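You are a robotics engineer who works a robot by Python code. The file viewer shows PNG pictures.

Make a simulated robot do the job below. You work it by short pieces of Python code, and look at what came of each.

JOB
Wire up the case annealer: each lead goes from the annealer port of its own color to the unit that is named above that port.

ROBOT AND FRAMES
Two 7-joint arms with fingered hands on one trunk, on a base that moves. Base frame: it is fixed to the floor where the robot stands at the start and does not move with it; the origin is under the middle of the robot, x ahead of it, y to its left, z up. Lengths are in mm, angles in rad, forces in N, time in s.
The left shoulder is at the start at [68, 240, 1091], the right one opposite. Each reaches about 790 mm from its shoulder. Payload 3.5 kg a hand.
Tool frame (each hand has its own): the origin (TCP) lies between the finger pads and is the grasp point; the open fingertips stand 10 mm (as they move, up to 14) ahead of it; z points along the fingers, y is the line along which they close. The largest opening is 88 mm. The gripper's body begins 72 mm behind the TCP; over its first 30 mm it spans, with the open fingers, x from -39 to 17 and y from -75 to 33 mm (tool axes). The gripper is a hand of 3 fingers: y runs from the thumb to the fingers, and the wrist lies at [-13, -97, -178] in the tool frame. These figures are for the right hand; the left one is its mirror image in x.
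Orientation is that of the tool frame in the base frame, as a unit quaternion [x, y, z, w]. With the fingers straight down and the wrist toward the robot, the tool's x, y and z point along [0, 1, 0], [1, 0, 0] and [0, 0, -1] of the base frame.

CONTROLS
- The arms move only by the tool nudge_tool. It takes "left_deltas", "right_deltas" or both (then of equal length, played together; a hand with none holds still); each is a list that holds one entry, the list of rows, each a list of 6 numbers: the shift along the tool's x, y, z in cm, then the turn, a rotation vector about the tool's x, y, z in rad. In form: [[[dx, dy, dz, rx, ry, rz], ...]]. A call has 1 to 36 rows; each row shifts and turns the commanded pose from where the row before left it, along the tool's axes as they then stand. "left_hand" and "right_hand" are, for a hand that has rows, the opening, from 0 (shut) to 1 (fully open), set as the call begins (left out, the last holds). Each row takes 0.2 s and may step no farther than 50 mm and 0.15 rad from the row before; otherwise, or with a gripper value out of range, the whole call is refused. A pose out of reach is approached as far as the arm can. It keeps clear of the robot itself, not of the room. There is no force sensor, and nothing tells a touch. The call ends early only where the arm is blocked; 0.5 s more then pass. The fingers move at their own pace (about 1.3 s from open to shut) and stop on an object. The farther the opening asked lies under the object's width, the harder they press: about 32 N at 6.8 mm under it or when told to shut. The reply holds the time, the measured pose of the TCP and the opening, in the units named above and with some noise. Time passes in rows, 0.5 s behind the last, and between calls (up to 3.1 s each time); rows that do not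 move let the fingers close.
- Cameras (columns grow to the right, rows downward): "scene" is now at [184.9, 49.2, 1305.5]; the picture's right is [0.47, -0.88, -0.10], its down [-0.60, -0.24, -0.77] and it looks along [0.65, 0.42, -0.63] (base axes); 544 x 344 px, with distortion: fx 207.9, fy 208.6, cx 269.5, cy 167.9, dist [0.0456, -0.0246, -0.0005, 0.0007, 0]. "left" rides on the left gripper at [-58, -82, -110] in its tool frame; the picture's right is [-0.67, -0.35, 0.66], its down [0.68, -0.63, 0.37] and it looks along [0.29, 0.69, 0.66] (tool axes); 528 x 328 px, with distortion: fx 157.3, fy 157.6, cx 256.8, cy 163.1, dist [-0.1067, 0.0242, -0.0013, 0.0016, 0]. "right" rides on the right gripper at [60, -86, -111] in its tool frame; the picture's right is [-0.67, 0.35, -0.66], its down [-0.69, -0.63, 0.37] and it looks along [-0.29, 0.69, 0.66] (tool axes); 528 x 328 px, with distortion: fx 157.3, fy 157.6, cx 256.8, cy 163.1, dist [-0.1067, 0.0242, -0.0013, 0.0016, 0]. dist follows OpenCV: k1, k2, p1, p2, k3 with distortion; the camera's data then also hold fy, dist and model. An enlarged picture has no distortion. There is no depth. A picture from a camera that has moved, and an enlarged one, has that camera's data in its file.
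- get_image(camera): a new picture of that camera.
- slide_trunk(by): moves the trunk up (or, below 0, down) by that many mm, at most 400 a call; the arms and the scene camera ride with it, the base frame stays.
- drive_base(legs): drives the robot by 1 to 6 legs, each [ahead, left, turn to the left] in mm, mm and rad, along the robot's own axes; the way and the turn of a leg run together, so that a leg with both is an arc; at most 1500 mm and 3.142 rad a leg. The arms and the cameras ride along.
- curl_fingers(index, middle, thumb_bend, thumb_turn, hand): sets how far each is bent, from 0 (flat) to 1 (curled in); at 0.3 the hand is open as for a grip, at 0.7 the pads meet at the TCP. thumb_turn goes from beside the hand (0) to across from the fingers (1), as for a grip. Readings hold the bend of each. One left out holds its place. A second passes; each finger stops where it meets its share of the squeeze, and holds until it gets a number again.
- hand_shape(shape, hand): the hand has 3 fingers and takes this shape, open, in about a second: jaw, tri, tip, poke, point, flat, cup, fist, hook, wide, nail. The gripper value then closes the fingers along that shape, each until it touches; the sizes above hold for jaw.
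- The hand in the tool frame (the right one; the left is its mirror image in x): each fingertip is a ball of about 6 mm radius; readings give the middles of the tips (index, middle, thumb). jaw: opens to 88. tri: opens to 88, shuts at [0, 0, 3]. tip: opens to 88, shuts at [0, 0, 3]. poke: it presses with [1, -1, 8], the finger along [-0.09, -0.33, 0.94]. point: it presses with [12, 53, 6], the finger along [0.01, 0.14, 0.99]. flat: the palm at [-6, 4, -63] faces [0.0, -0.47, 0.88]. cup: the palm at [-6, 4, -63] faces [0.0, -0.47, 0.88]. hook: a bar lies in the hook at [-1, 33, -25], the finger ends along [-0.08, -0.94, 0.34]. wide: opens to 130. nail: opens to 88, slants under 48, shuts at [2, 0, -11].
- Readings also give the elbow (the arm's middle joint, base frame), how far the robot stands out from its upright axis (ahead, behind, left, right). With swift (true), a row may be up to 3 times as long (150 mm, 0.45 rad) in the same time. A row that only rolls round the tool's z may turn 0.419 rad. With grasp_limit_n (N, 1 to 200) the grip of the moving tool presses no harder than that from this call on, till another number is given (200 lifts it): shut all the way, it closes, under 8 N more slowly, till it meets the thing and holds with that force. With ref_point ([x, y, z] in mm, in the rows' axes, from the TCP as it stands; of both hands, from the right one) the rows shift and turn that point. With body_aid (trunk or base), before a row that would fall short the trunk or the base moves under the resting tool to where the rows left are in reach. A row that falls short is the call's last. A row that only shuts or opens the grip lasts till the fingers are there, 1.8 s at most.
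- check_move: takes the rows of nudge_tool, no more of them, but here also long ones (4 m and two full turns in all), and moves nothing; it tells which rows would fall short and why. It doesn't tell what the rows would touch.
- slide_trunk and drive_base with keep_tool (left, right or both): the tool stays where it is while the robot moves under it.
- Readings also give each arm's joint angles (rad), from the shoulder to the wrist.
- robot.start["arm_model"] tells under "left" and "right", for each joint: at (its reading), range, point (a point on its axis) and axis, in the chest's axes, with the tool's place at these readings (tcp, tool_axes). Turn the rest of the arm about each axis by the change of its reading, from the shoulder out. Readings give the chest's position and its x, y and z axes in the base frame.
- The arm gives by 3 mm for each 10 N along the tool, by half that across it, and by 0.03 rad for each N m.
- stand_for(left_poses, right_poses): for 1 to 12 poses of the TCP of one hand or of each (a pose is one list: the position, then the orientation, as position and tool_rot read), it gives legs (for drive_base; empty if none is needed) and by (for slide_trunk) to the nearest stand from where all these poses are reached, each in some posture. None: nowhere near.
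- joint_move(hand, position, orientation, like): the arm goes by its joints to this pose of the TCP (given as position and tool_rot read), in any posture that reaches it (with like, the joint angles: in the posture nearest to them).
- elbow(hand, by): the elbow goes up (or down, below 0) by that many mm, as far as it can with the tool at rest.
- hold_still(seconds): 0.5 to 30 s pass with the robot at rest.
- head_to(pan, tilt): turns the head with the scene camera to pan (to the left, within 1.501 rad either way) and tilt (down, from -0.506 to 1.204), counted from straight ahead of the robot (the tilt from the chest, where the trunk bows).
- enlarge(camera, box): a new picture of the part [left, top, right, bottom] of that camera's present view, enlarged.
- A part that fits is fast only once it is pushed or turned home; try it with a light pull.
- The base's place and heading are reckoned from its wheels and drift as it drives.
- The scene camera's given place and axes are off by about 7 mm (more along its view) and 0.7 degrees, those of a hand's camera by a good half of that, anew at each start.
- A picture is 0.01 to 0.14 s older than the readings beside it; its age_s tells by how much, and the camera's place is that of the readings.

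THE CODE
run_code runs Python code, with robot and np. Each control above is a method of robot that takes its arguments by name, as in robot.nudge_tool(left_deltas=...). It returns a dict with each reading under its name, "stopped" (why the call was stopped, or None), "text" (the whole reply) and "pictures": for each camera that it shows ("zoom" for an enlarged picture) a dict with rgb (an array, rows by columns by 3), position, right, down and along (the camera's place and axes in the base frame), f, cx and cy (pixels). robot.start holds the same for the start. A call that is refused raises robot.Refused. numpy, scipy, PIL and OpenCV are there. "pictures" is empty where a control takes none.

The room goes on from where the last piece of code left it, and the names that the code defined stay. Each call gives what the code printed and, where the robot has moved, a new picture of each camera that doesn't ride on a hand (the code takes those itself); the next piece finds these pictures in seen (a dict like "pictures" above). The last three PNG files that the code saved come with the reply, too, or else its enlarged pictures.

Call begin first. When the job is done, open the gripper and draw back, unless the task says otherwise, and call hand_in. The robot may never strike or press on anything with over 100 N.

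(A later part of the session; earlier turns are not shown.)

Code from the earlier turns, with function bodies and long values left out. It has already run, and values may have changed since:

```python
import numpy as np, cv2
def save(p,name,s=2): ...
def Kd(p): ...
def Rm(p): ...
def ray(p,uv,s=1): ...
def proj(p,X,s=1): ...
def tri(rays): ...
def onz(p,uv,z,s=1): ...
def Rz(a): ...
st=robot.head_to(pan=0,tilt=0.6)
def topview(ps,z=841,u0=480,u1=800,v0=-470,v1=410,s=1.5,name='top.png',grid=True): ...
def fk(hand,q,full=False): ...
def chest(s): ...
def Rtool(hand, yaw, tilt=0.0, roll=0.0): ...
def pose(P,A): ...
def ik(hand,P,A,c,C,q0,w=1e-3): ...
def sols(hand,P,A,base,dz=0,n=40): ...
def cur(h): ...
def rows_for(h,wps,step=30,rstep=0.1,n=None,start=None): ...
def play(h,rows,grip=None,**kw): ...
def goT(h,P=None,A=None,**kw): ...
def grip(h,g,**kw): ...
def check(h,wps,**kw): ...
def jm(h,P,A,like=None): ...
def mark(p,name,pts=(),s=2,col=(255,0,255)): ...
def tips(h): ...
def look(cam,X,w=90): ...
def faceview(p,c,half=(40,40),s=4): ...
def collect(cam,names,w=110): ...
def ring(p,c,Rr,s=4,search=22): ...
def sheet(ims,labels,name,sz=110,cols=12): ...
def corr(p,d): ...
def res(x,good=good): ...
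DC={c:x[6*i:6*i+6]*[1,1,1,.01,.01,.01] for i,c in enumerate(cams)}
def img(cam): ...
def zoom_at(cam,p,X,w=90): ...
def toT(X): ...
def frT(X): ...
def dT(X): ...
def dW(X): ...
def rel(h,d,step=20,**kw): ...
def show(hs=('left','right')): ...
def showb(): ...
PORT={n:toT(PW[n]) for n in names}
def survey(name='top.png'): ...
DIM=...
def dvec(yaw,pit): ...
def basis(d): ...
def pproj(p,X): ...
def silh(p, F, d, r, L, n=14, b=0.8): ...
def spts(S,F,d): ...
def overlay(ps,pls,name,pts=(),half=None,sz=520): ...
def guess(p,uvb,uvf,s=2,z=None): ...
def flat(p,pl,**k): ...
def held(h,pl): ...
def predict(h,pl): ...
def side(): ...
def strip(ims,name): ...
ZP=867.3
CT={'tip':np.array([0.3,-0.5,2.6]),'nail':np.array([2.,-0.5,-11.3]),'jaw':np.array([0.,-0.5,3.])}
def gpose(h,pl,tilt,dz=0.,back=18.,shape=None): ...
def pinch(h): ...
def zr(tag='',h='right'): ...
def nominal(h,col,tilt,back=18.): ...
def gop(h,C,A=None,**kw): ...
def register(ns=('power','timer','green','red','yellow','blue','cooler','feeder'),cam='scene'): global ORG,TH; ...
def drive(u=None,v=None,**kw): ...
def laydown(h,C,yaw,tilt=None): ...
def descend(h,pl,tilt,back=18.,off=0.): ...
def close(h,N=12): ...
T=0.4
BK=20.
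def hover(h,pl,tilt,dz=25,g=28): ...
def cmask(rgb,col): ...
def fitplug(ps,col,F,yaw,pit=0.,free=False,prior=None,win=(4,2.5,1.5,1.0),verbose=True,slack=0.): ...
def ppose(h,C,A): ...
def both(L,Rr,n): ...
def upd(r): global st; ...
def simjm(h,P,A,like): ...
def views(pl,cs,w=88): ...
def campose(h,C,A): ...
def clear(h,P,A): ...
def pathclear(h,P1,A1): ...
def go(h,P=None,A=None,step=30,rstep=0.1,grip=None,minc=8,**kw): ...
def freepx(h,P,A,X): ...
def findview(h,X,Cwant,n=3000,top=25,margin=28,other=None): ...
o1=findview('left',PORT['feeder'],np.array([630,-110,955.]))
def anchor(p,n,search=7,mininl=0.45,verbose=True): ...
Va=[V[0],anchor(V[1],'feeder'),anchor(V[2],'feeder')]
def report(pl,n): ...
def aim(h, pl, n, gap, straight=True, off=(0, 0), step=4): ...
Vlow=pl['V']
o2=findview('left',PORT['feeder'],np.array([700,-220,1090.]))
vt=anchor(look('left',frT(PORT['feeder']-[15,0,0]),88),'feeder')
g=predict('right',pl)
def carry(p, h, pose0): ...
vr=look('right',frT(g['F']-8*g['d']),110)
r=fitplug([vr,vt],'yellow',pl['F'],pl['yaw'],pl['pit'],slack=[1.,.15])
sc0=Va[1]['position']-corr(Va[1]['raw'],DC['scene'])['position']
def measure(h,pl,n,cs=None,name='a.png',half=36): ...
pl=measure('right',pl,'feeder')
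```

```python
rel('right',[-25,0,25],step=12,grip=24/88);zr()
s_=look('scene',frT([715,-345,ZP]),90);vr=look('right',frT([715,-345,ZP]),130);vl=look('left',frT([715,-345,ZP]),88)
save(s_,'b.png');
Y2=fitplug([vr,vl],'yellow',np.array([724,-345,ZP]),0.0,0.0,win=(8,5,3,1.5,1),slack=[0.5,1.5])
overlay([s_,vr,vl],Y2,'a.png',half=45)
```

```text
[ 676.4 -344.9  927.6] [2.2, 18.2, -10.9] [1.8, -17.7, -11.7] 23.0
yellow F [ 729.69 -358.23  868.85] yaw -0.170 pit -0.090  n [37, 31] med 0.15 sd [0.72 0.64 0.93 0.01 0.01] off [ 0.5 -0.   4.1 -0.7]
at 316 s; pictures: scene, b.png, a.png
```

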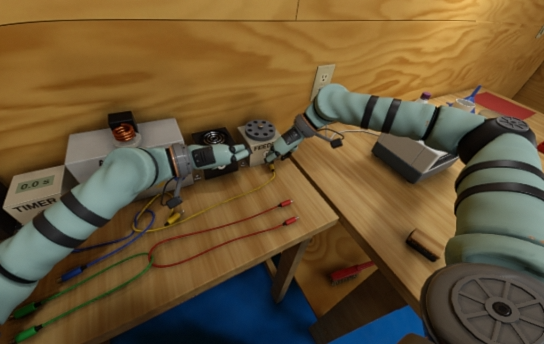

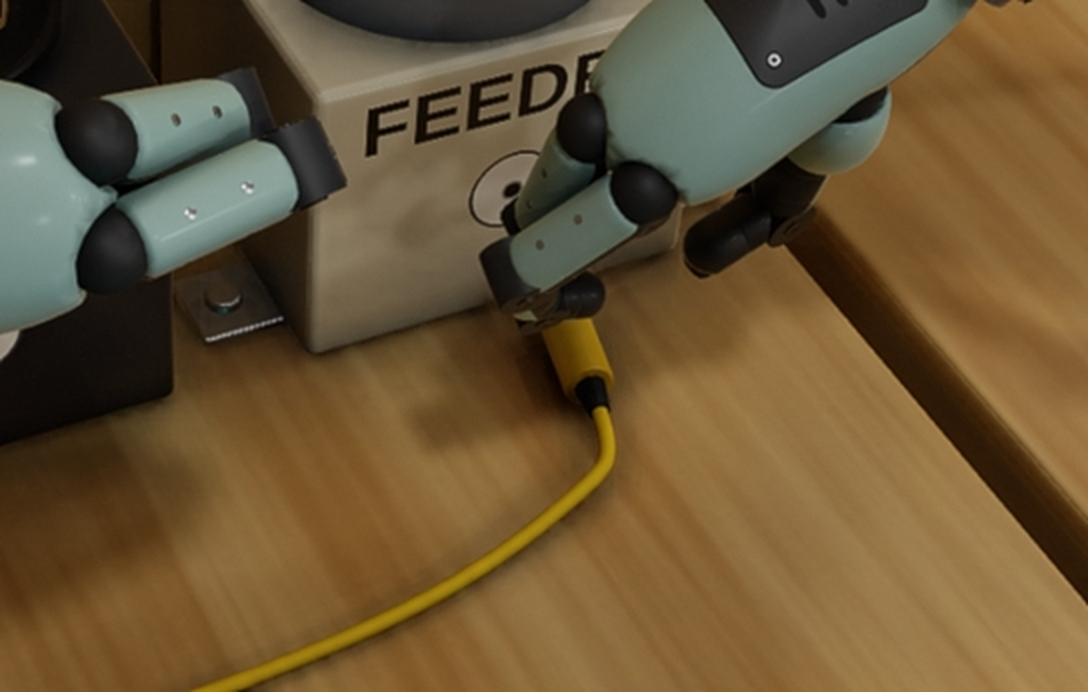

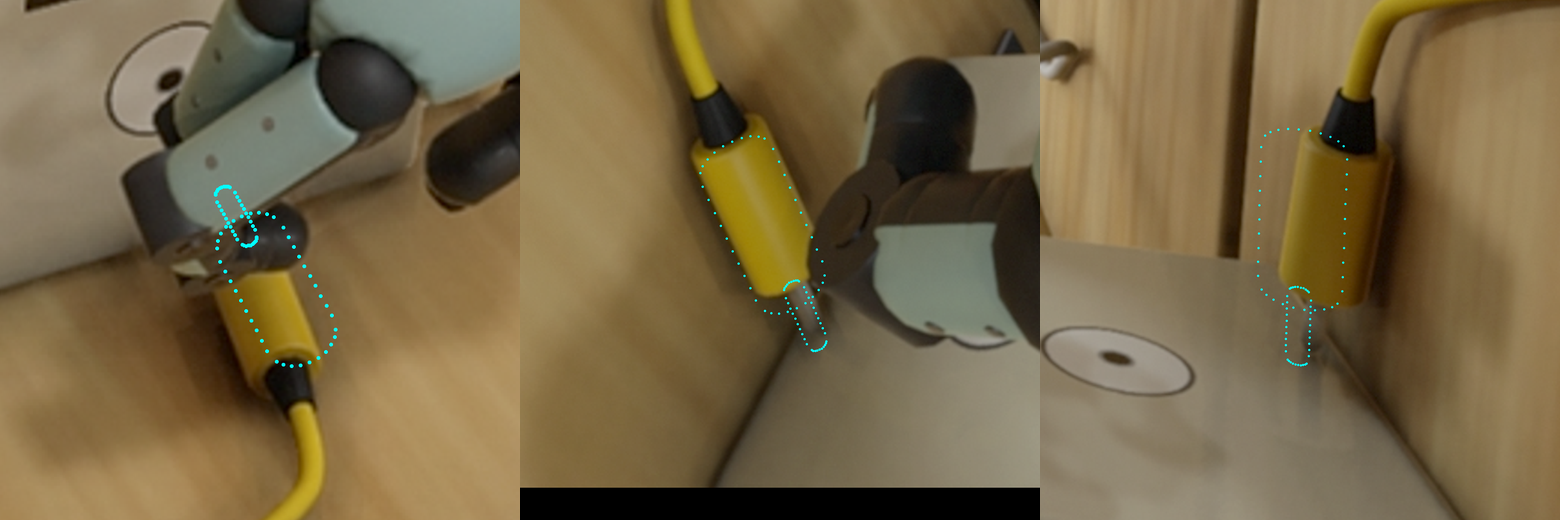

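```python
Y2=dict(col='yellow',F=np.array([726,-355,ZP]),yaw=-0.05)
a1=flat(vr,Y2);a2=flat(s_,a1)
Y2=fitplug([vr,s_,anchor(vl,'feeder')],'yellow',a1['F'],a1['yaw'],0.0,slack=[0.7,0.5,0.3])
overlay([s_,vr,vl],Y2,'a.png',half=45)
print(clear('right',*gpose('right',Y2,0.42,0,BK)))
```

```text
yellow F [ 728.38 -356.39  867.3 ] yaw -0.222 pit 0.000  n [52] med 0.09 sd [0.2  0.14 0.01 0.01 0.01] 
yellow F [ 727.7  -355.93  867.3 ] yaw -0.217 pit -0.000  n [29] med 0.05 sd [0.59 0.26 0.01 0.02 0.01] 
 anchor left feeder [ 0.   0.3 -1.5] r 11.0 inl 1.00
yellow F [ 727.43 -356.45  867.9 ] yaw -0.225 pit 0.001  n [56, 29, 37] med 0.08 sd [0.34 0.45 0.31 0.01 0.01] off [ 0.1  0.5 -0.5  0.3 -0.  -0. ]
(27.3, 'knuck', 'feeder')
at 316 s; pictures: a.png
```

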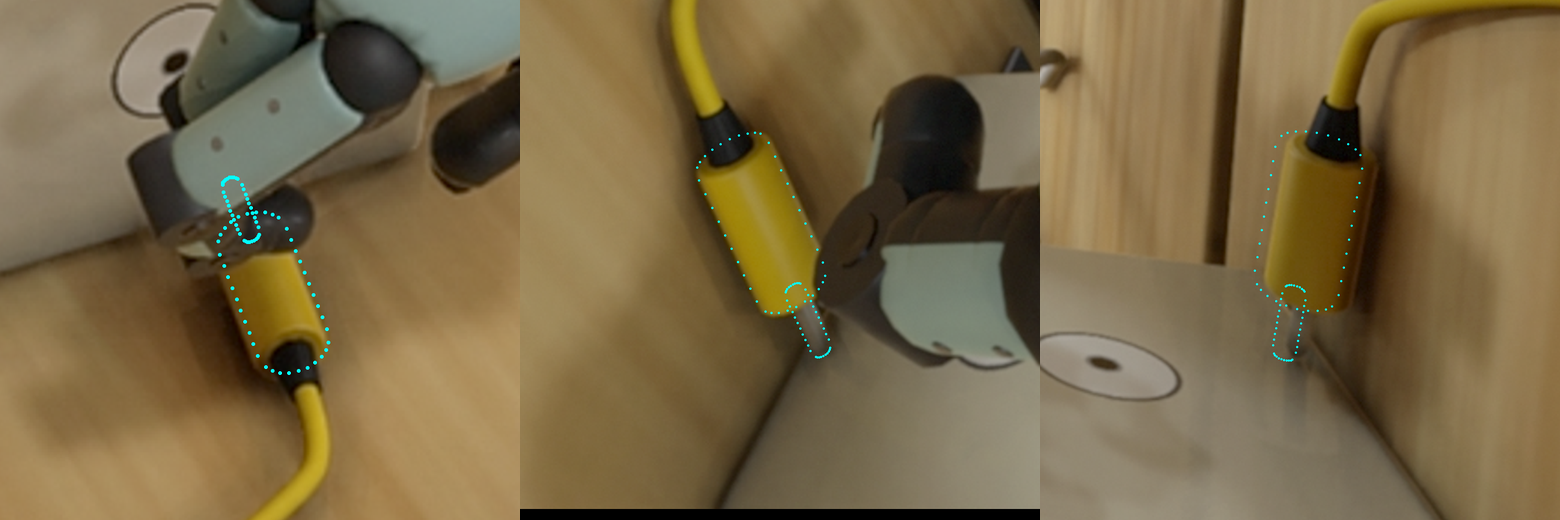

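```python
go('right',*gpose('right',Y2,T,25,BK),step=12)
descend('right',Y2,T,BK)
def close(h,N=10):
    grip(h,0.,grasp_limit_n=N)
    for i in range(5):
        if st[h+'_grip_width']<10.5:break
        upd(robot.hold_still(seconds=0.5))
    zr('shut',h);print('t',st['t'])
close('right')
pl=held('right',dict(Y2,F=np.r_[Y2['F'][:2],ZP],d=dvec(Y2['yaw'],0)))
rel('right',[-5,0,10],step=6)
pl=nominal('right','yellow',T,BK)
aim('right',pl,'feeder',7,step=10);zr()
pl=measure('right',pl,'feeder');print(st['t'])
```

```text
down [ 707.6 -351.5  867.7] [2.2, 18.2, -10.9] [2.4, -19.4, -11.1] 23.5
  aim [ 707.9 -352.   867.3]
shut [ 707.3 -351.5  867.4] [2.4, 9.3, -11.0] [2.3, -13.5, -12.1] 9.2
t 321.9
 [ 701.2 -340.8  903.2] [2.4, 9.3, -11.0] [2.3, -13.5, -12.1] 8.5
yellow F [ 719.89 -341.6   902.34] yaw -0.023 pit 0.016  n [50, 13, 34] med 0.06 sd [0.26 0.52 0.24 0.01 0.01] off [ 0.5 -0.1 -0.1  0.1  0.   0. ]
  slack [1.0, 0.4, 0.15] vs predicted [-0.8  1.  -1. ] -0.017 0.011
tip-port [-6.68  3.1   1.36] front-port [-20.68   3.42   1.14] yaw -0.023 pit 0.016
324.8
at 325 s; pictures: scene, a.png
```

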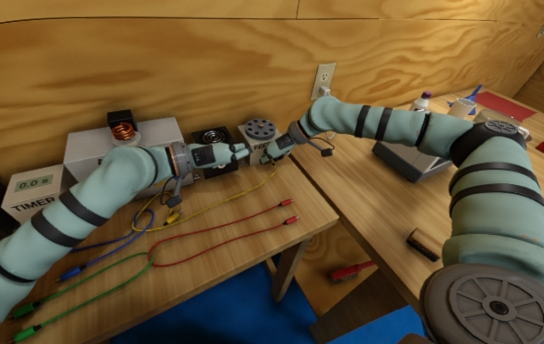

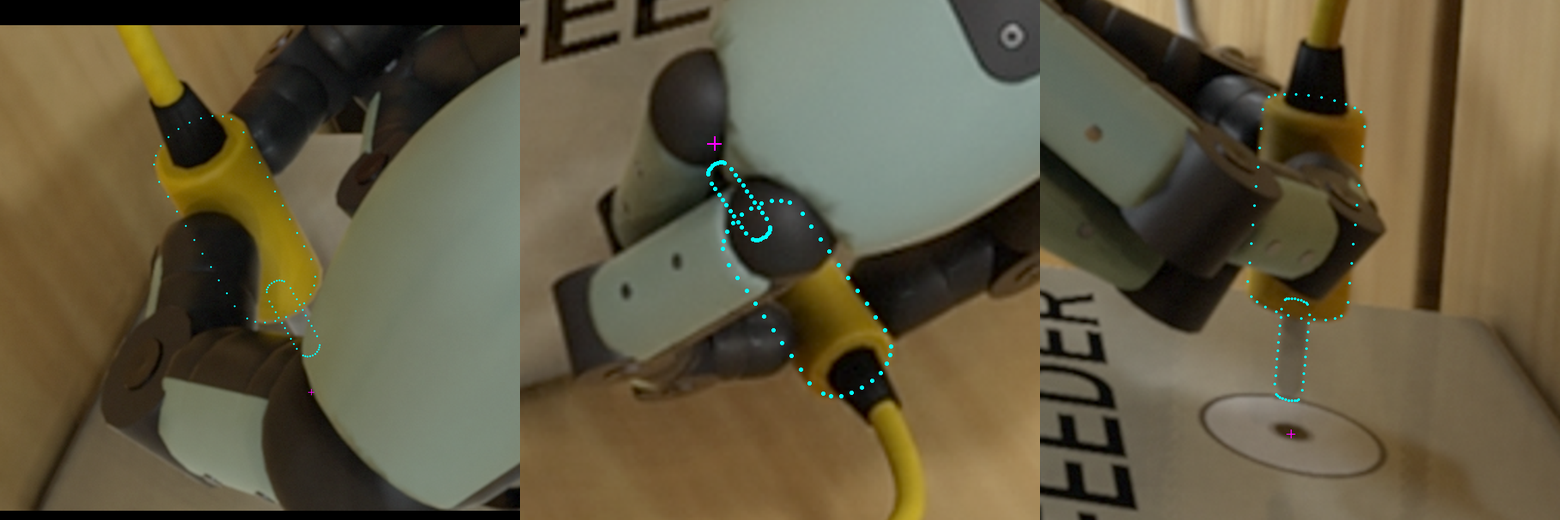

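```python
def err(pl,n): return pl['F']+pl['d']*DIM[pl['col']]['pl']-PORT[n]
def centre(h,pl,n,gap=2.,tol=0.7,tries=4,cs=None):
    for i in range(tries):
        aim(h,pl,n,gap,straight=(i==0 or max(abs(pl['yaw']),abs(pl['pit']))>0.05));pl=measure(h,pl,n,cs=cs,name=None)
        if np.hypot(*err(pl,n)[1:])<tol:break
    return pl
pl=centre('right',pl,'feeder')
overlay(pl['V'],pl,'a.png',pts=[frT(PORT['feeder'])],half=30,sz=450)
if np.hypot(*err(pl,'feeder')[1:])<0.8:
    aim('right',pl,'feeder',-5,straight=False,step=1.5);zr();pl=measure('right',pl,'feeder',name='b.png',half=30)
print(st['t'])
```

```text
yellow F [ 724.23 -345.    900.83] yaw -0.013 pit 0.023  n [50, 15, 33] med 0.07 sd [0.27 0.51 0.24 0.01 0.01] off [ 0.   0.2 -0.2  0.1 -0.   0. ]
  slack [1.0, 0.4, 0.15] vs predicted [ 1.1 -1.1  2.5] -0.015 0.021
tip-port [-2.34 -0.17 -0.05] front-port [-16.33   0.02  -0.36] yaw -0.013 pit 0.023
 [ 713.2 -345.1  903. ] [3.3, 8.5, -8.9] [2.2, -12.7, -11.8] 8.3
yellow F [ 730.51 -345.38  901.37] yaw 0.012 pit -0.001  n [50, 17, 37] med 0.07 sd [0.26 0.5  0.24 0.01 0.01] off [ 0.4  0.4 -0.1  0.3 -0.   0. ]
  slack [1.0, 0.4, 0.15] vs predicted [-2.4  1.1 -2.9] 0.023 -0.022
tip-port [ 3.94 -0.19  0.15] front-port [-10.05  -0.36   0.17] yaw 0.012 pit -0.001
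328.2
at 328 s; pictures: scene, a.png, b.png
```

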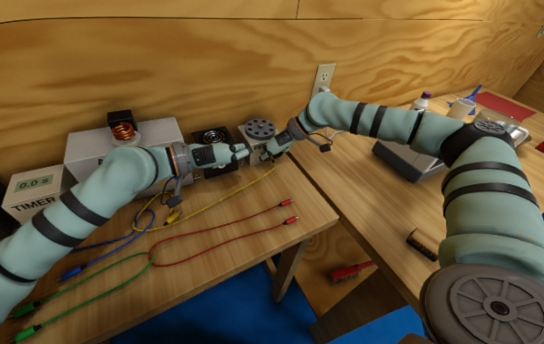

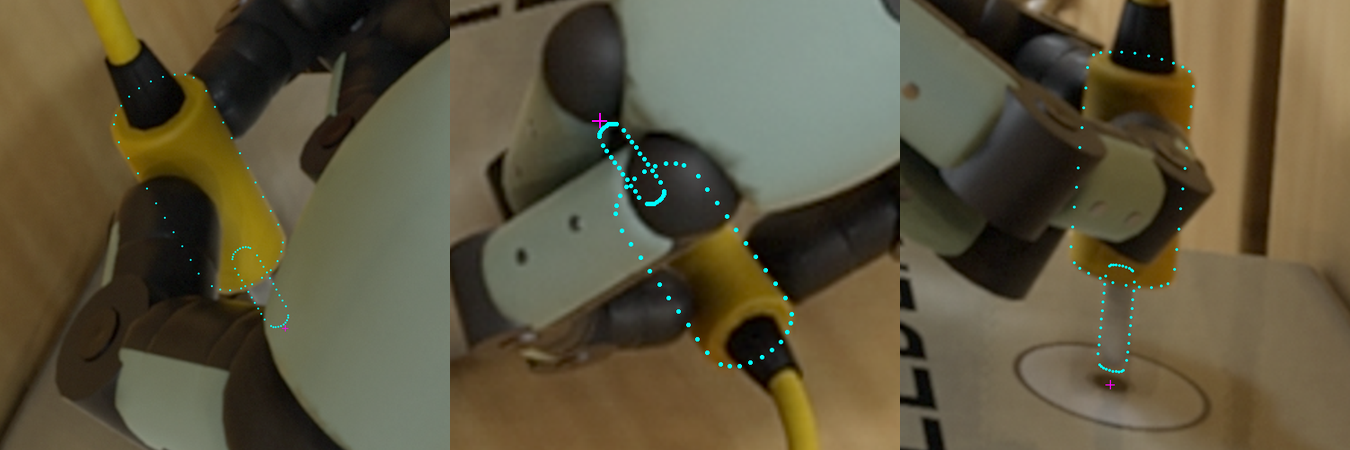

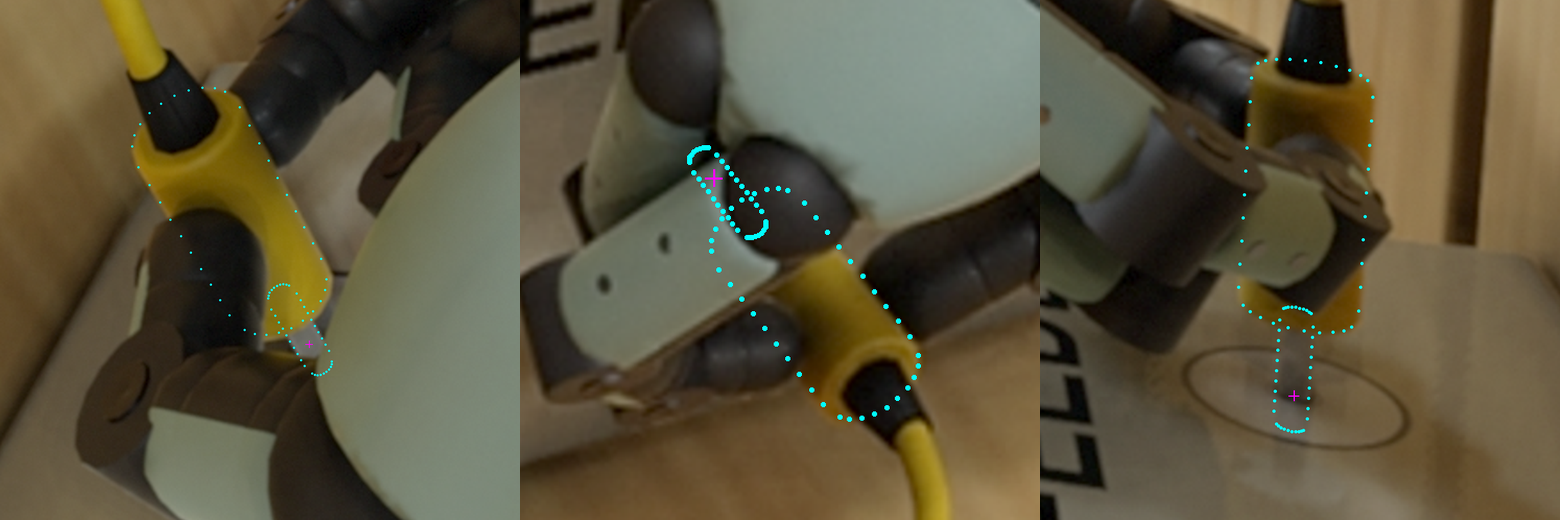

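```python
rel('right',[10,0,0],step=2);zr();pl=measure('right',pl,'feeder',name='a.png',half=30)
rel('right',[3,0,0],step=1.5);zr();pl=measure('right',pl,'feeder',name='b.png',half=30);print(st['t'])
```

```text
[ 719.7 -344.8  902.2] [3.1, 7.4, -10.0] [3.2, -11.8, -11.9] 7.3
yellow F [ 735.46 -344.84  901.5 ] yaw -0.014 pit 0.037  n [49, 20, 20] med 0.08 sd [0.32 0.5  0.32 0.01 0.01] off [ 0.6 -0.1  0.   0.1  0.   0. ]
  slack [1.0, 0.4, 0.15] vs predicted [-1.6  0.2  0.9] -0.026 0.038
tip-port [ 8.89 -0.02  0.82] front-port [-5.1   0.18  0.31] yaw -0.014 pit 0.037
 [ 723.3 -344.4  901.6] [3.1, 7.4, -10.0] [3.2, -11.8, -11.9] 7.3
yellow F [ 735.84 -344.93  901.65] yaw -0.018 pit 0.032  n [49, 25, 24] med 0.08 sd [0.3  0.5  0.28 0.01 0.01] off [ 0.3  0.4 -0.1  0.3 -0.   0. ]
  slack [1.0, 0.4, 0.15] vs predicted [-3.3 -0.5  0.7] -0.004 -0.005
tip-port [ 9.26 -0.16  0.9 ] front-port [-4.73  0.09  0.45] yaw -0.018 pit 0.032
330.3
at 330 s; pictures: scene, a.png, b.png
```

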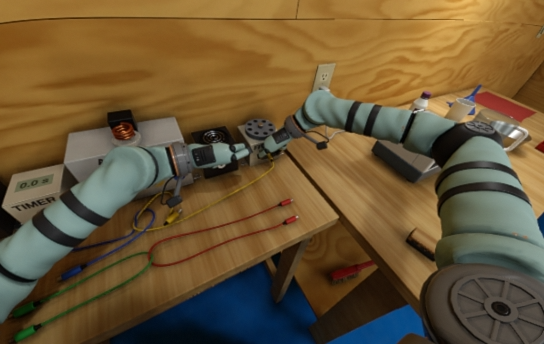

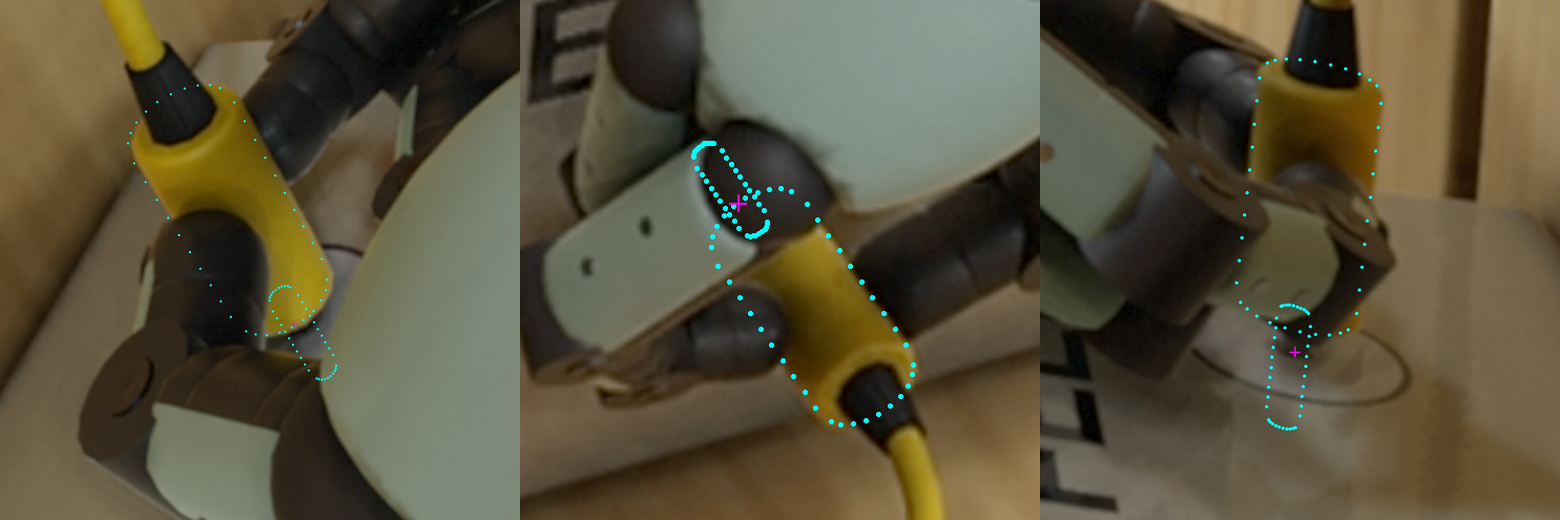

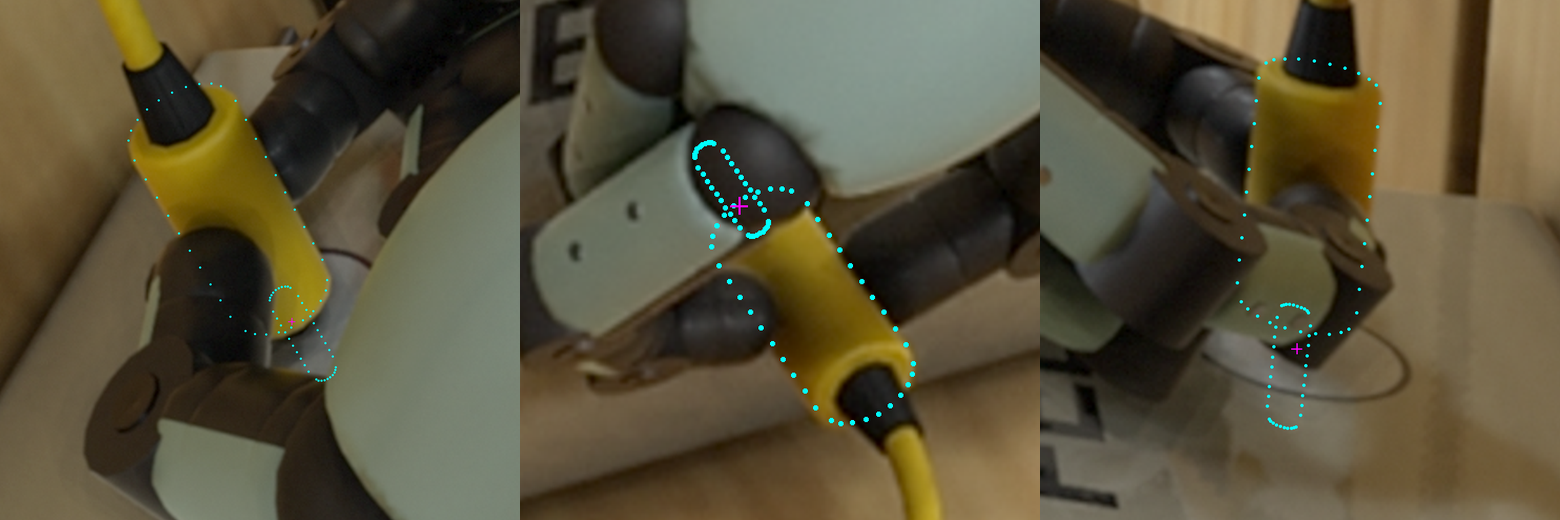

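```python
grip('right',20/88);zr()
gop('right',[714,-344,901.0],step=5);zr()
pl0=pl
def still(h,pl): return held(h,dict(pl))
pl=measure('right',still('right',pl),'feeder',name='a.png',half=30)
grip('right',0.,grasp_limit_n=30);upd(robot.hold_still(seconds=0.5));zr()
pl=measure('right',still('right',pl),'feeder',name='b.png',half=30)
for i in range(2):
    rel('right',[4,0,0],step=2);zr();pl=measure('right',still('right',pl),'feeder',name='c.png',half=30)
```

```text
[ 725.2 -344.2  900.8] [2.8, 15.7, -10.2] [2.0, -16.6, -10.7] 19.7
 [ 713.5 -344.6  901.6] [2.8, 15.7, -10.2] [2.0, -16.6, -10.7] 19.5
yellow F [ 735.97 -345.23  901.11] yaw -0.022 pit 0.032  n [53, 20, 30] med 0.10 sd [0.28 0.51 0.27 0.01 0.01] off [ 0.4  0.1 -0.1  0.1 -0.   0. ]
  slack [1.0, 0.4, 0.15] vs predicted [ 0.1 -0.3 -0.5] -0.004 0.0
tip-port [ 9.4  -0.52  0.36] front-port [-4.59 -0.21 -0.09] yaw -0.022 pit 0.032
 [ 713.4 -344.4  901.7] [2.9, 7.9, -9.5] [1.2, -12.1, -11.4] 4.2
yellow F [ 735.8  -345.07  901.04] yaw -0.004 pit 0.031  n [47, 14, 34] med 0.06 sd [0.28 0.53 0.21 0.01 0.01] off [ 0.1 -0.1  0.   0.1 -0.   0. ]
  slack [1.0, 0.4, 0.15] vs predicted [-0.2  0.2 -0.1] 0.018 -0.001
tip-port [ 9.23 -0.1   0.28] front-port [-4.77 -0.04 -0.16] yaw -0.004 pit 0.031
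 [ 714.6 -343.2  902. ] [2.9, 7.9, -9.5] [2.9, -12.2, -11.2] 4.1
yellow F [ 736.14 -344.74  901.22] yaw -0.022 pit 0.012  n [46, 13, 35] med 0.06 sd [0.28 0.52 0.22 0.01 0.01] off [-0.5  0.1 -0.1  0.1 -0.   0. ]
  slack [1.0, 0.4, 0.15] vs predicted [0.3 0.3 0.2] -0.018 -0.02
tip-port [ 9.57 -0.03  0.19] front-port [-4.42  0.28  0.02] yaw -0.022 pit 0.012
 [ 718.  -343.9  901.9] [2.7, 7.0, -9.1] [3.4, -11.9, -13.1] 3.7
yellow F [ 736.92 -344.56  901.26] yaw -0.038 pit 0.008  n [45, 15, 35] med 0.06 sd [0.28 0.51 0.23 0.01 0.01] off [ 0.1 -0.1  0.   0.1 -0.   0. ]
  slack [1.0, 0.4, 0.15] vs predicted [0.8 0.2 0. ] -0.016 -0.004
tip-port [10.35 -0.07  0.17] front-port [-3.64  0.46  0.06] yaw -0.038 pit 0.008
at 336 s; pictures: scene, a.png, b.png, c.png
```

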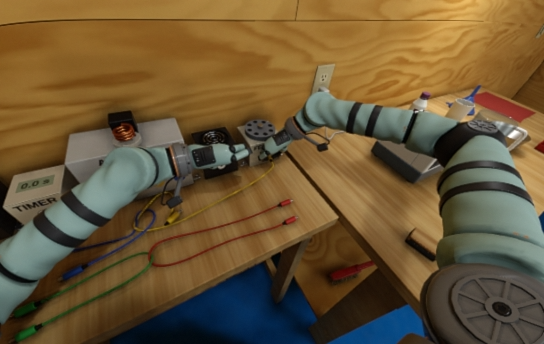

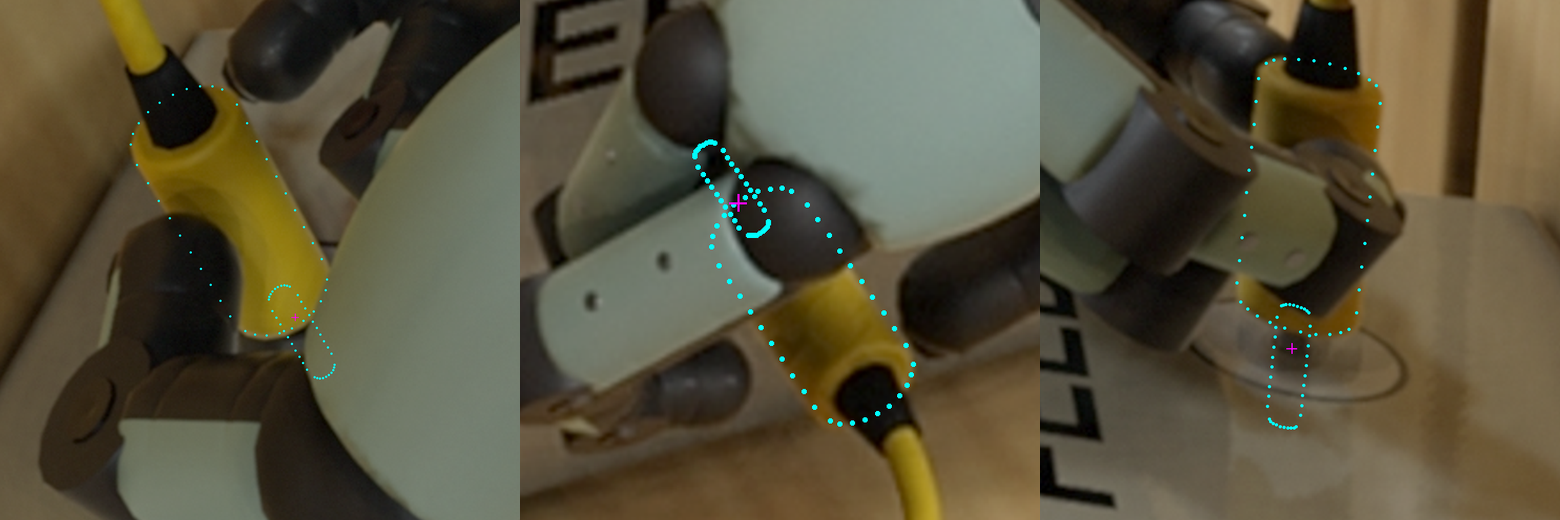

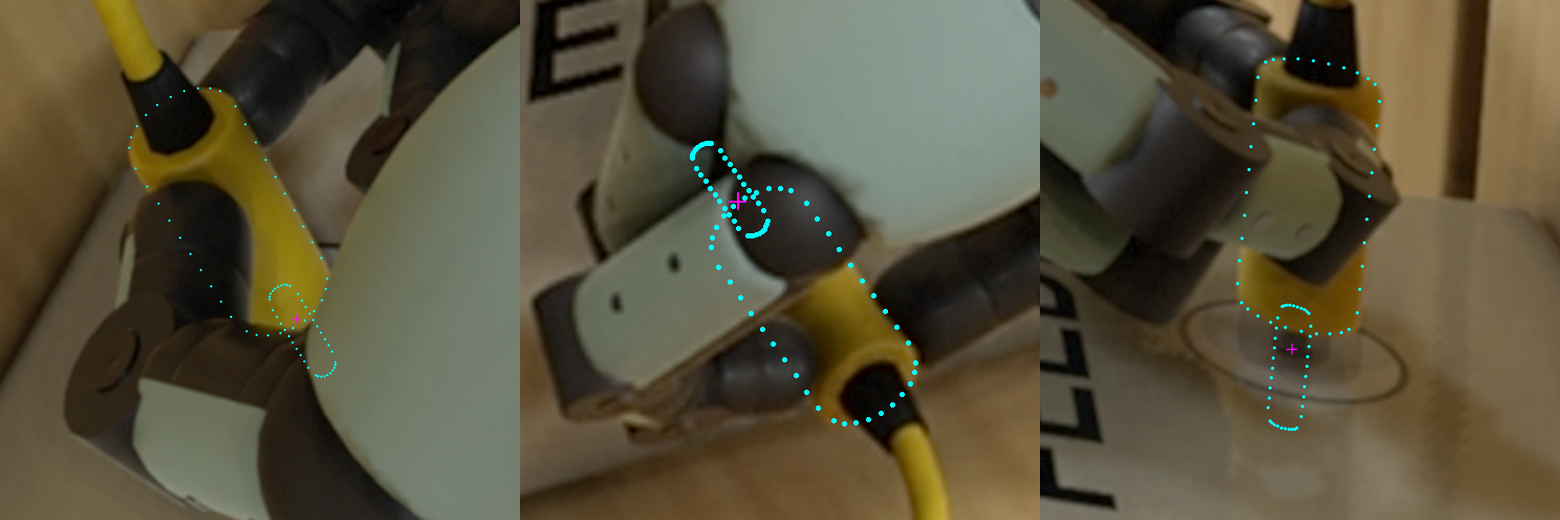

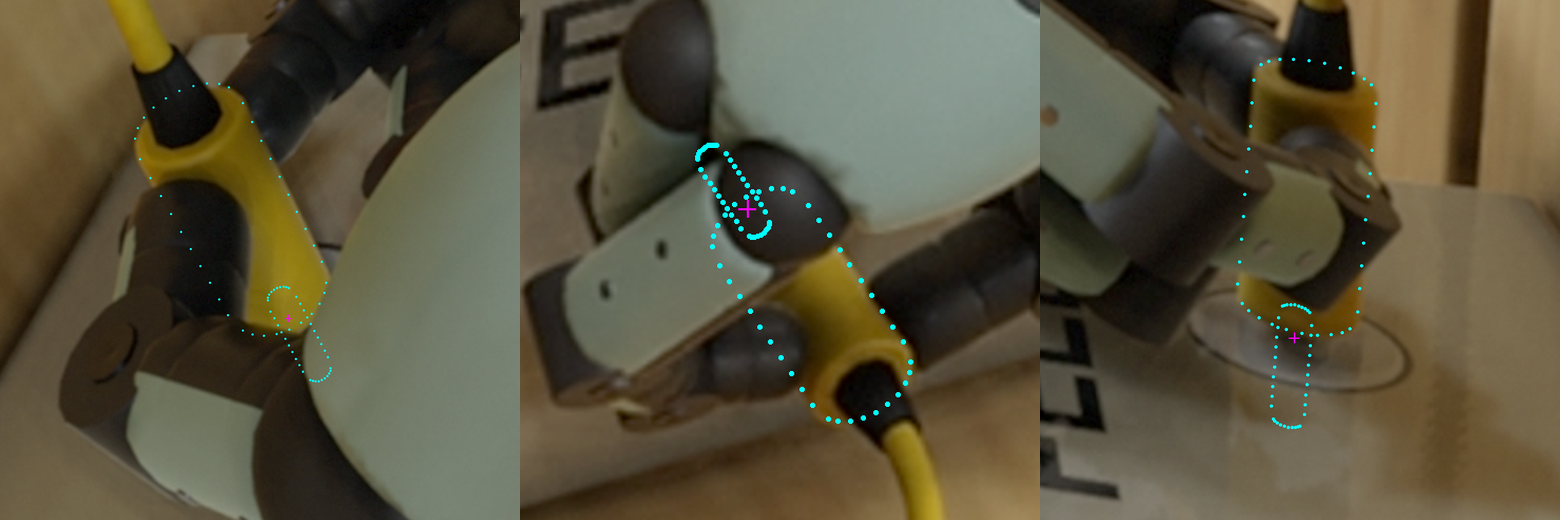

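```python
for i in range(3):
    rel('right',[3,0,0],step=1.5);zr();show('right');pl=measure('right',still('right',pl),'feeder',name='c.png',half=30)
    if pl['F'][0]-PORT['feeder'][0]>-0.9:break
```

```text
[ 721.  -343.5  902.3] [2.7, 7.0, -9.1] [3.4, -11.9, -13.1] 3.9
right T [ 727.1 -342.9  892.6] yaw 0.023 tilt 0.391 roll -0.003 w 3.9 elbow [ 408. -541. 1111.] q [ 1.28  1.4  -1.17  1.58  2.45 -1.   -1.24]
yellow F [ 740.59 -344.54  900.89] yaw -0.029 pit 0.019  n [47, 11, 16] med 0.09 sd [0.91 0.62 0.75 0.01 0.01] off [ 0.4 -0.2  0.1 -0.1  1.4  0.3]
  slack [1.0, 0.4, 1.5] vs predicted [ 3.7  0.  -0.4] 0.009 0.011
tip-port [14.02  0.07 -0.05] front-port [ 0.03  0.48 -0.31] yaw -0.029 pit 0.019
at 337 s; pictures: scene, c.png
```

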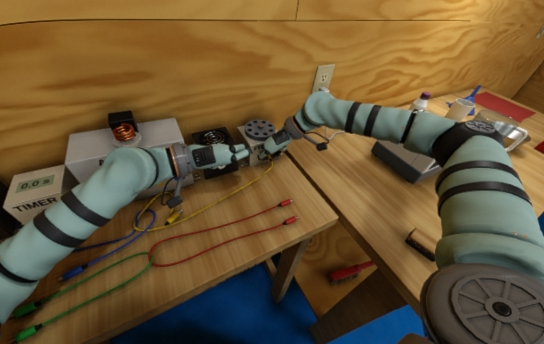

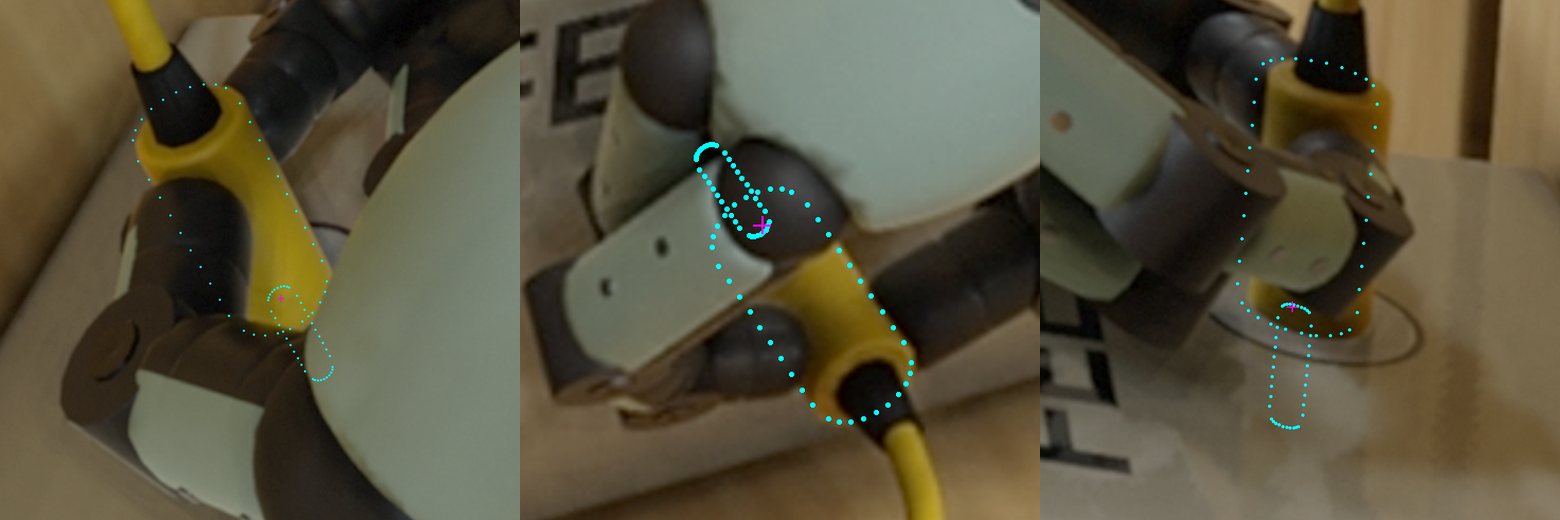

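```python
rel('right',[-2,0,0],step=2)
def pulltest(h):
    grip(h,18/88);grip(h,0.,grasp_limit_n=3);upd(robot.hold_still(seconds=0.5));zr('light',h)
    rel(h,[-5,0,0],step=2);zr('pulled',h);grip(h,20/88);zr('open',h)
pulltest('right')
rel('right',[-12,0,35],step=8);rel('right',[-30,-20,40],step=15)
def seated(n,col,cs,name='a.png'):
    V=[];sl=[]
    for c_ in cs:
        p=look(c_,frT(PORT[n]-[10,0,0]),88);q=anchor(p,n,verbose=False,mininl=0.4);V.append(q or p);sl.append(0.15 if q else 1.5)
    r=fitplug(V,col,PORT[n]-[1,0,0],0,0,slack=sl,prior=[6,.5,.5,.1,.1]);print(n,sl,'gap %.2f'%(PORT[n][0]-r['F'][0]))
    if name:overlay(V,r,name,half=30)
    return r,V
seated('feeder','yellow',('scene','left','right'));
```

```text
light [ 722.5 -344.2  903. ] [3.0, 8.5, -11.0] [1.8, -14.6, -11.3] 8.5
pulled [ 717.1 -343.5  901.3] [3.0, 8.5, -11.0] [0.6, -13.6, -10.5] 8.1
open [ 716.8 -343.5  901.2] [1.6, 15.8, -10.5] [1.9, -17.0, -11.3] 20.0
yellow F [ 740.68 -344.96  901.04] yaw -0.005 pit 0.027  n [62, 62, 67] med 0.06 sd [0.14 0.13 0.13 0.   0.01] off [ 0.  -0.   0.1  0.   0.  -0.1]
feeder [0.15, 0.15, 0.15] gap -0.12
at 346 s; pictures: scene, a.png
```

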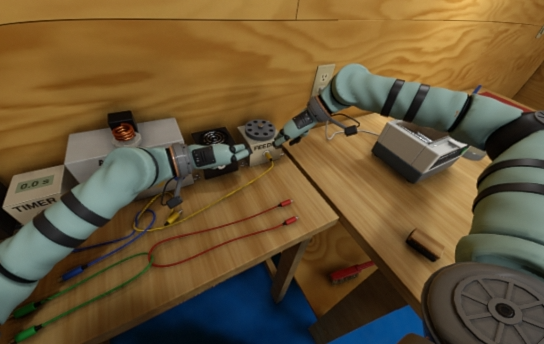

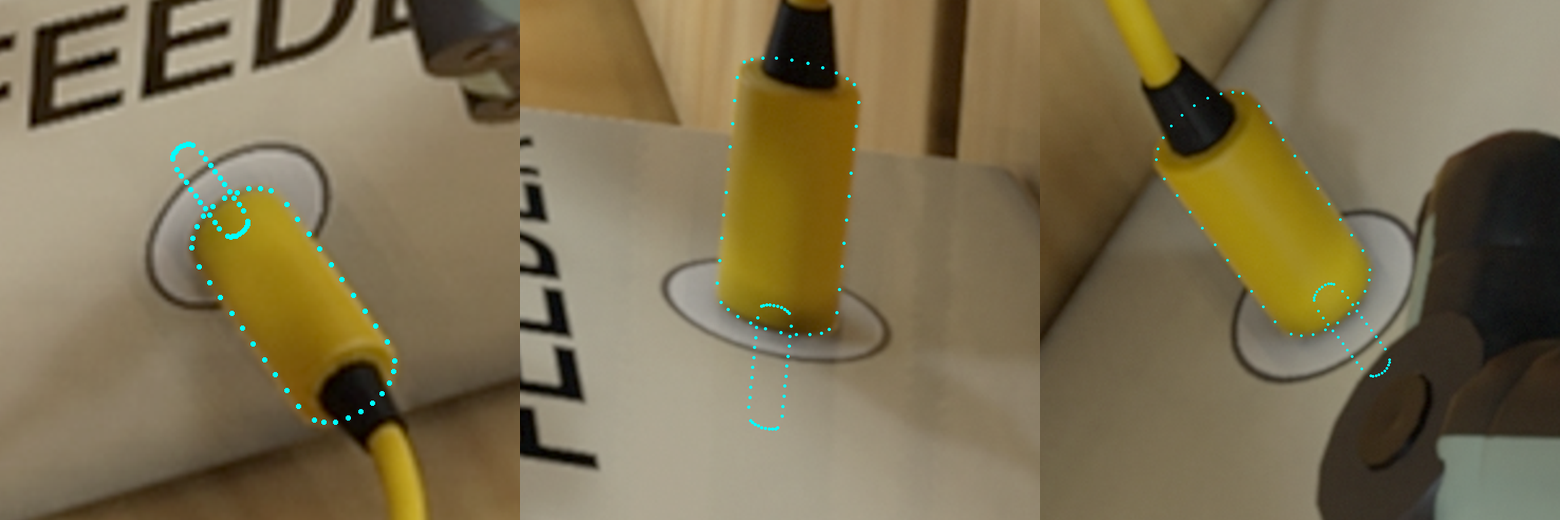

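```python
goT('right',[620,-370,1040],Rtool('right',-0.3,0.4))
goT('left',[620,-100,1060],Rtool('left',0,0.5));goT('left',[570,230,1080],Rtool('left',0.3,0.4));show()
upd(robot.head_to(pan=0,tilt=0.75));survey('a.png')
s_=look('scene',frT([670,-10,ZP]),100);save(s_,'b.png')
```

```text
left T [ 571.9  230.9 1077. ] yaw 0.303 tilt 0.396 roll 0.001 w 27.5 elbow [ 252.  468. 1208.] q [ 2.02  2.   -1.47  2.27  2.39 -1.09 -0.43]
right T [ 621.1 -368.2 1040.5] yaw -0.292 tilt 0.397 roll -0.003 w 20.2 elbow [ 279. -570. 1201.] q [ 1.4   1.92 -1.03  2.08  2.41 -1.   -0.68]
at 354 s; pictures: scene, a.png, b.png
```

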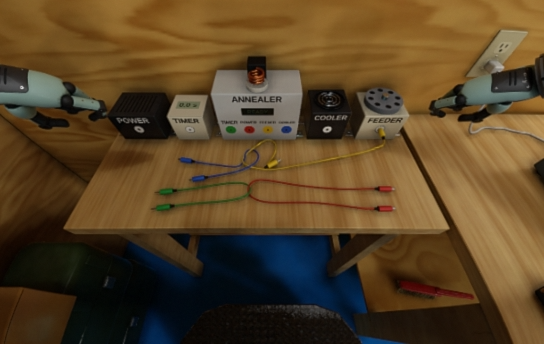

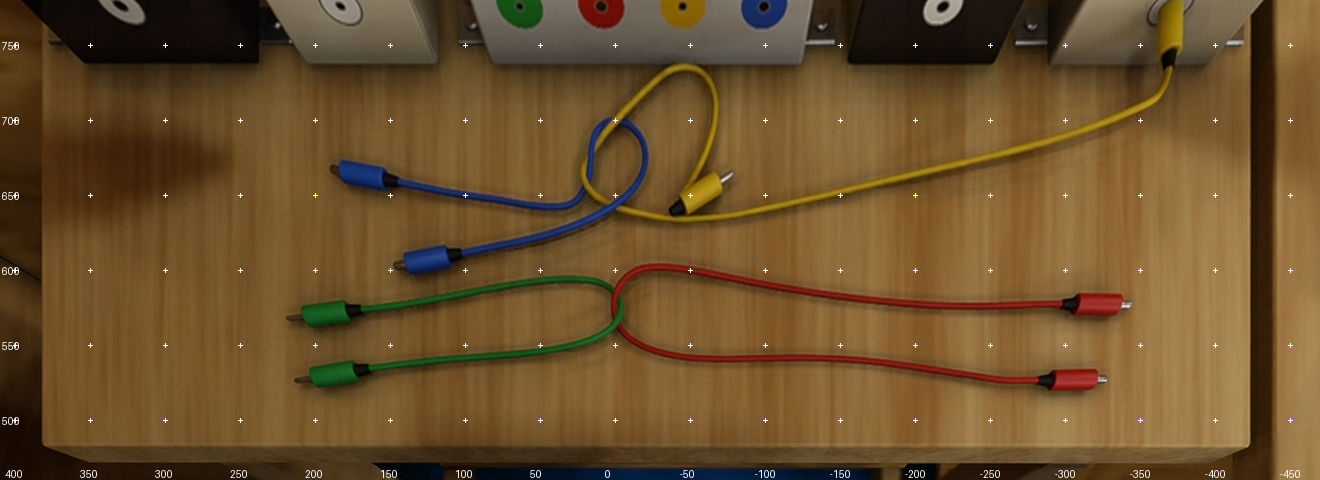

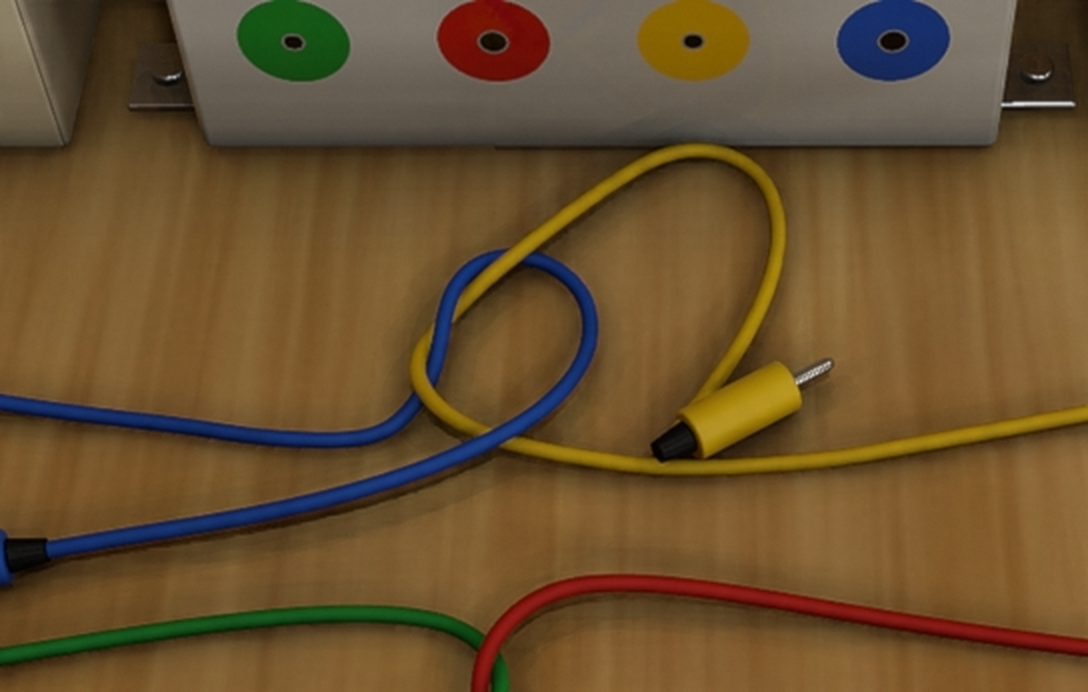

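```python
F,y=guess(s_,(695,432),(790,384));Y1=flat(s_,dict(col='yellow',F=F,yaw=y))
goT('right',[630,-150,990],Rtool('right',-0.8,0.3),grip=11/88)
go('right',*gpose('right',Y1,0.25,30,-10),step=15);show('right');zr()
v=look('right',frT(Y1['F']),110);pl=flat(v,Y1)
overlay([s_,v],pl,'a.png',half=45,pts=tips('right'),sz=600)
```

```text
yellow F [658.37 -68.27 867.3 ] yaw -0.983 pit 0.000  n [44] med 0.04 sd [0.16 0.15 0.01 0.01 0.01] 
right T [672.1 -77.8 888.1] yaw -0.987 tilt 0.247 roll -0.000 w 11.3 elbow [ 531. -390. 1102.] q [ 1.61  0.77 -1.37  1.97  1.27 -1.53  1.46]
 [669.1 -74.1 898.6] [2.3, 12.4, -10.2] [2.6, -12.3, -11.2] 11.3
yellow F [658.62 -69.48 867.3 ] yaw -1.001 pit -0.001  n [52] med 0.06 sd [0.16 0.15 0.01 0.01 0.01]
at 359 s; pictures: scene, a.png
```

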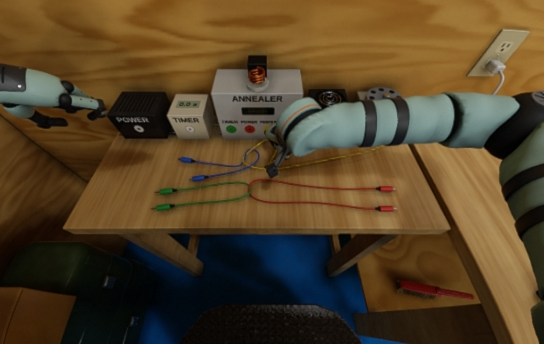

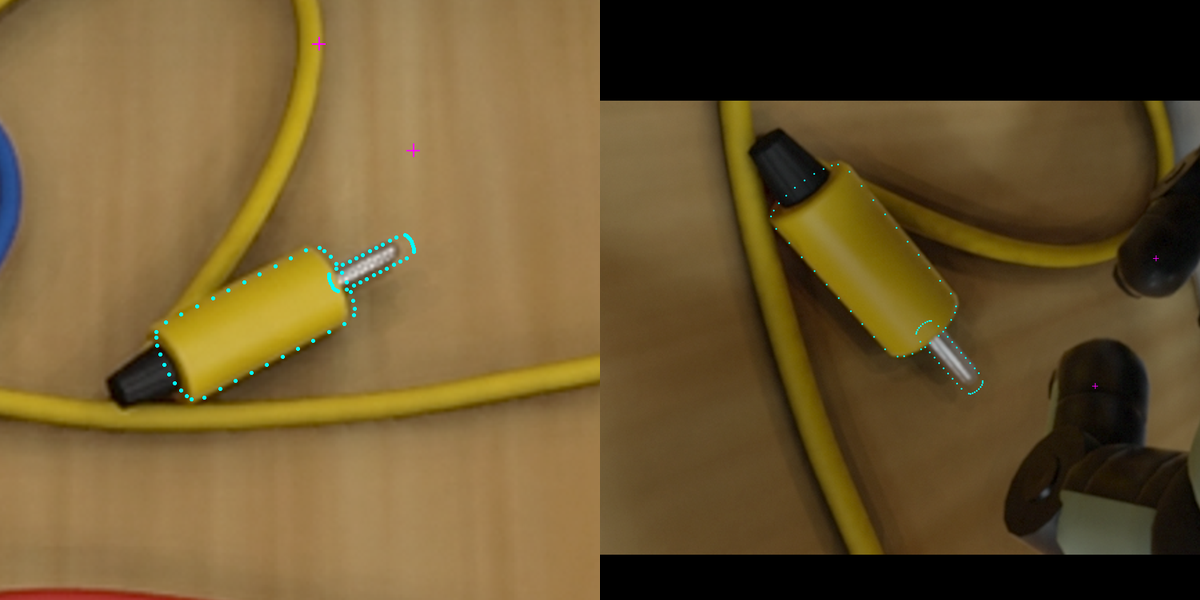

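```python
def settle(h,P,A,tol=1.0,n=3,step=6):
    for i in range(n):
        go(h,P,A,step=step)
        if np.linalg.norm(cur(h)[0]-P)<tol:break
def descend(h,pl,tilt,back=18.,off=0.):
    P,A=gpose(h,pl,tilt,0,back);P=P+A[:,1]*off
    settle(h,P+[0,0,16],A,step=8);go(h,P+[0,0,3],A,step=5)
    go(h,P+[0,0,-0.5],step=2);zr('down',h);print('  aim',toT(P+A@(CT[st[h+'_shape']]*[1 if h=='right' else -1,1,1])).round(1))
Y1['F']=(Y1['F']+pl['F'])/2;Y1['yaw']=-0.99
descend('right',Y1,0.25,-8.5)
grip('right',0.,grasp_limit_n=6);upd(robot.hold_still(seconds=0.5));zr()
v=look('right',frT(Y1['F']),110);save(v,'a.png')
```

```text
down [664.  -76.6 868.5] [2.5, 12.2, -10.1] [2.6, -12.3, -11.2] 11.4
  aim [663.2 -76.  867.3]
 [663.4 -77.3 867.2] [3.8, 5.6, -10.7] [2.7, -5.9, -12.5] 0.0
at 364 s; pictures: scene, a.png
```

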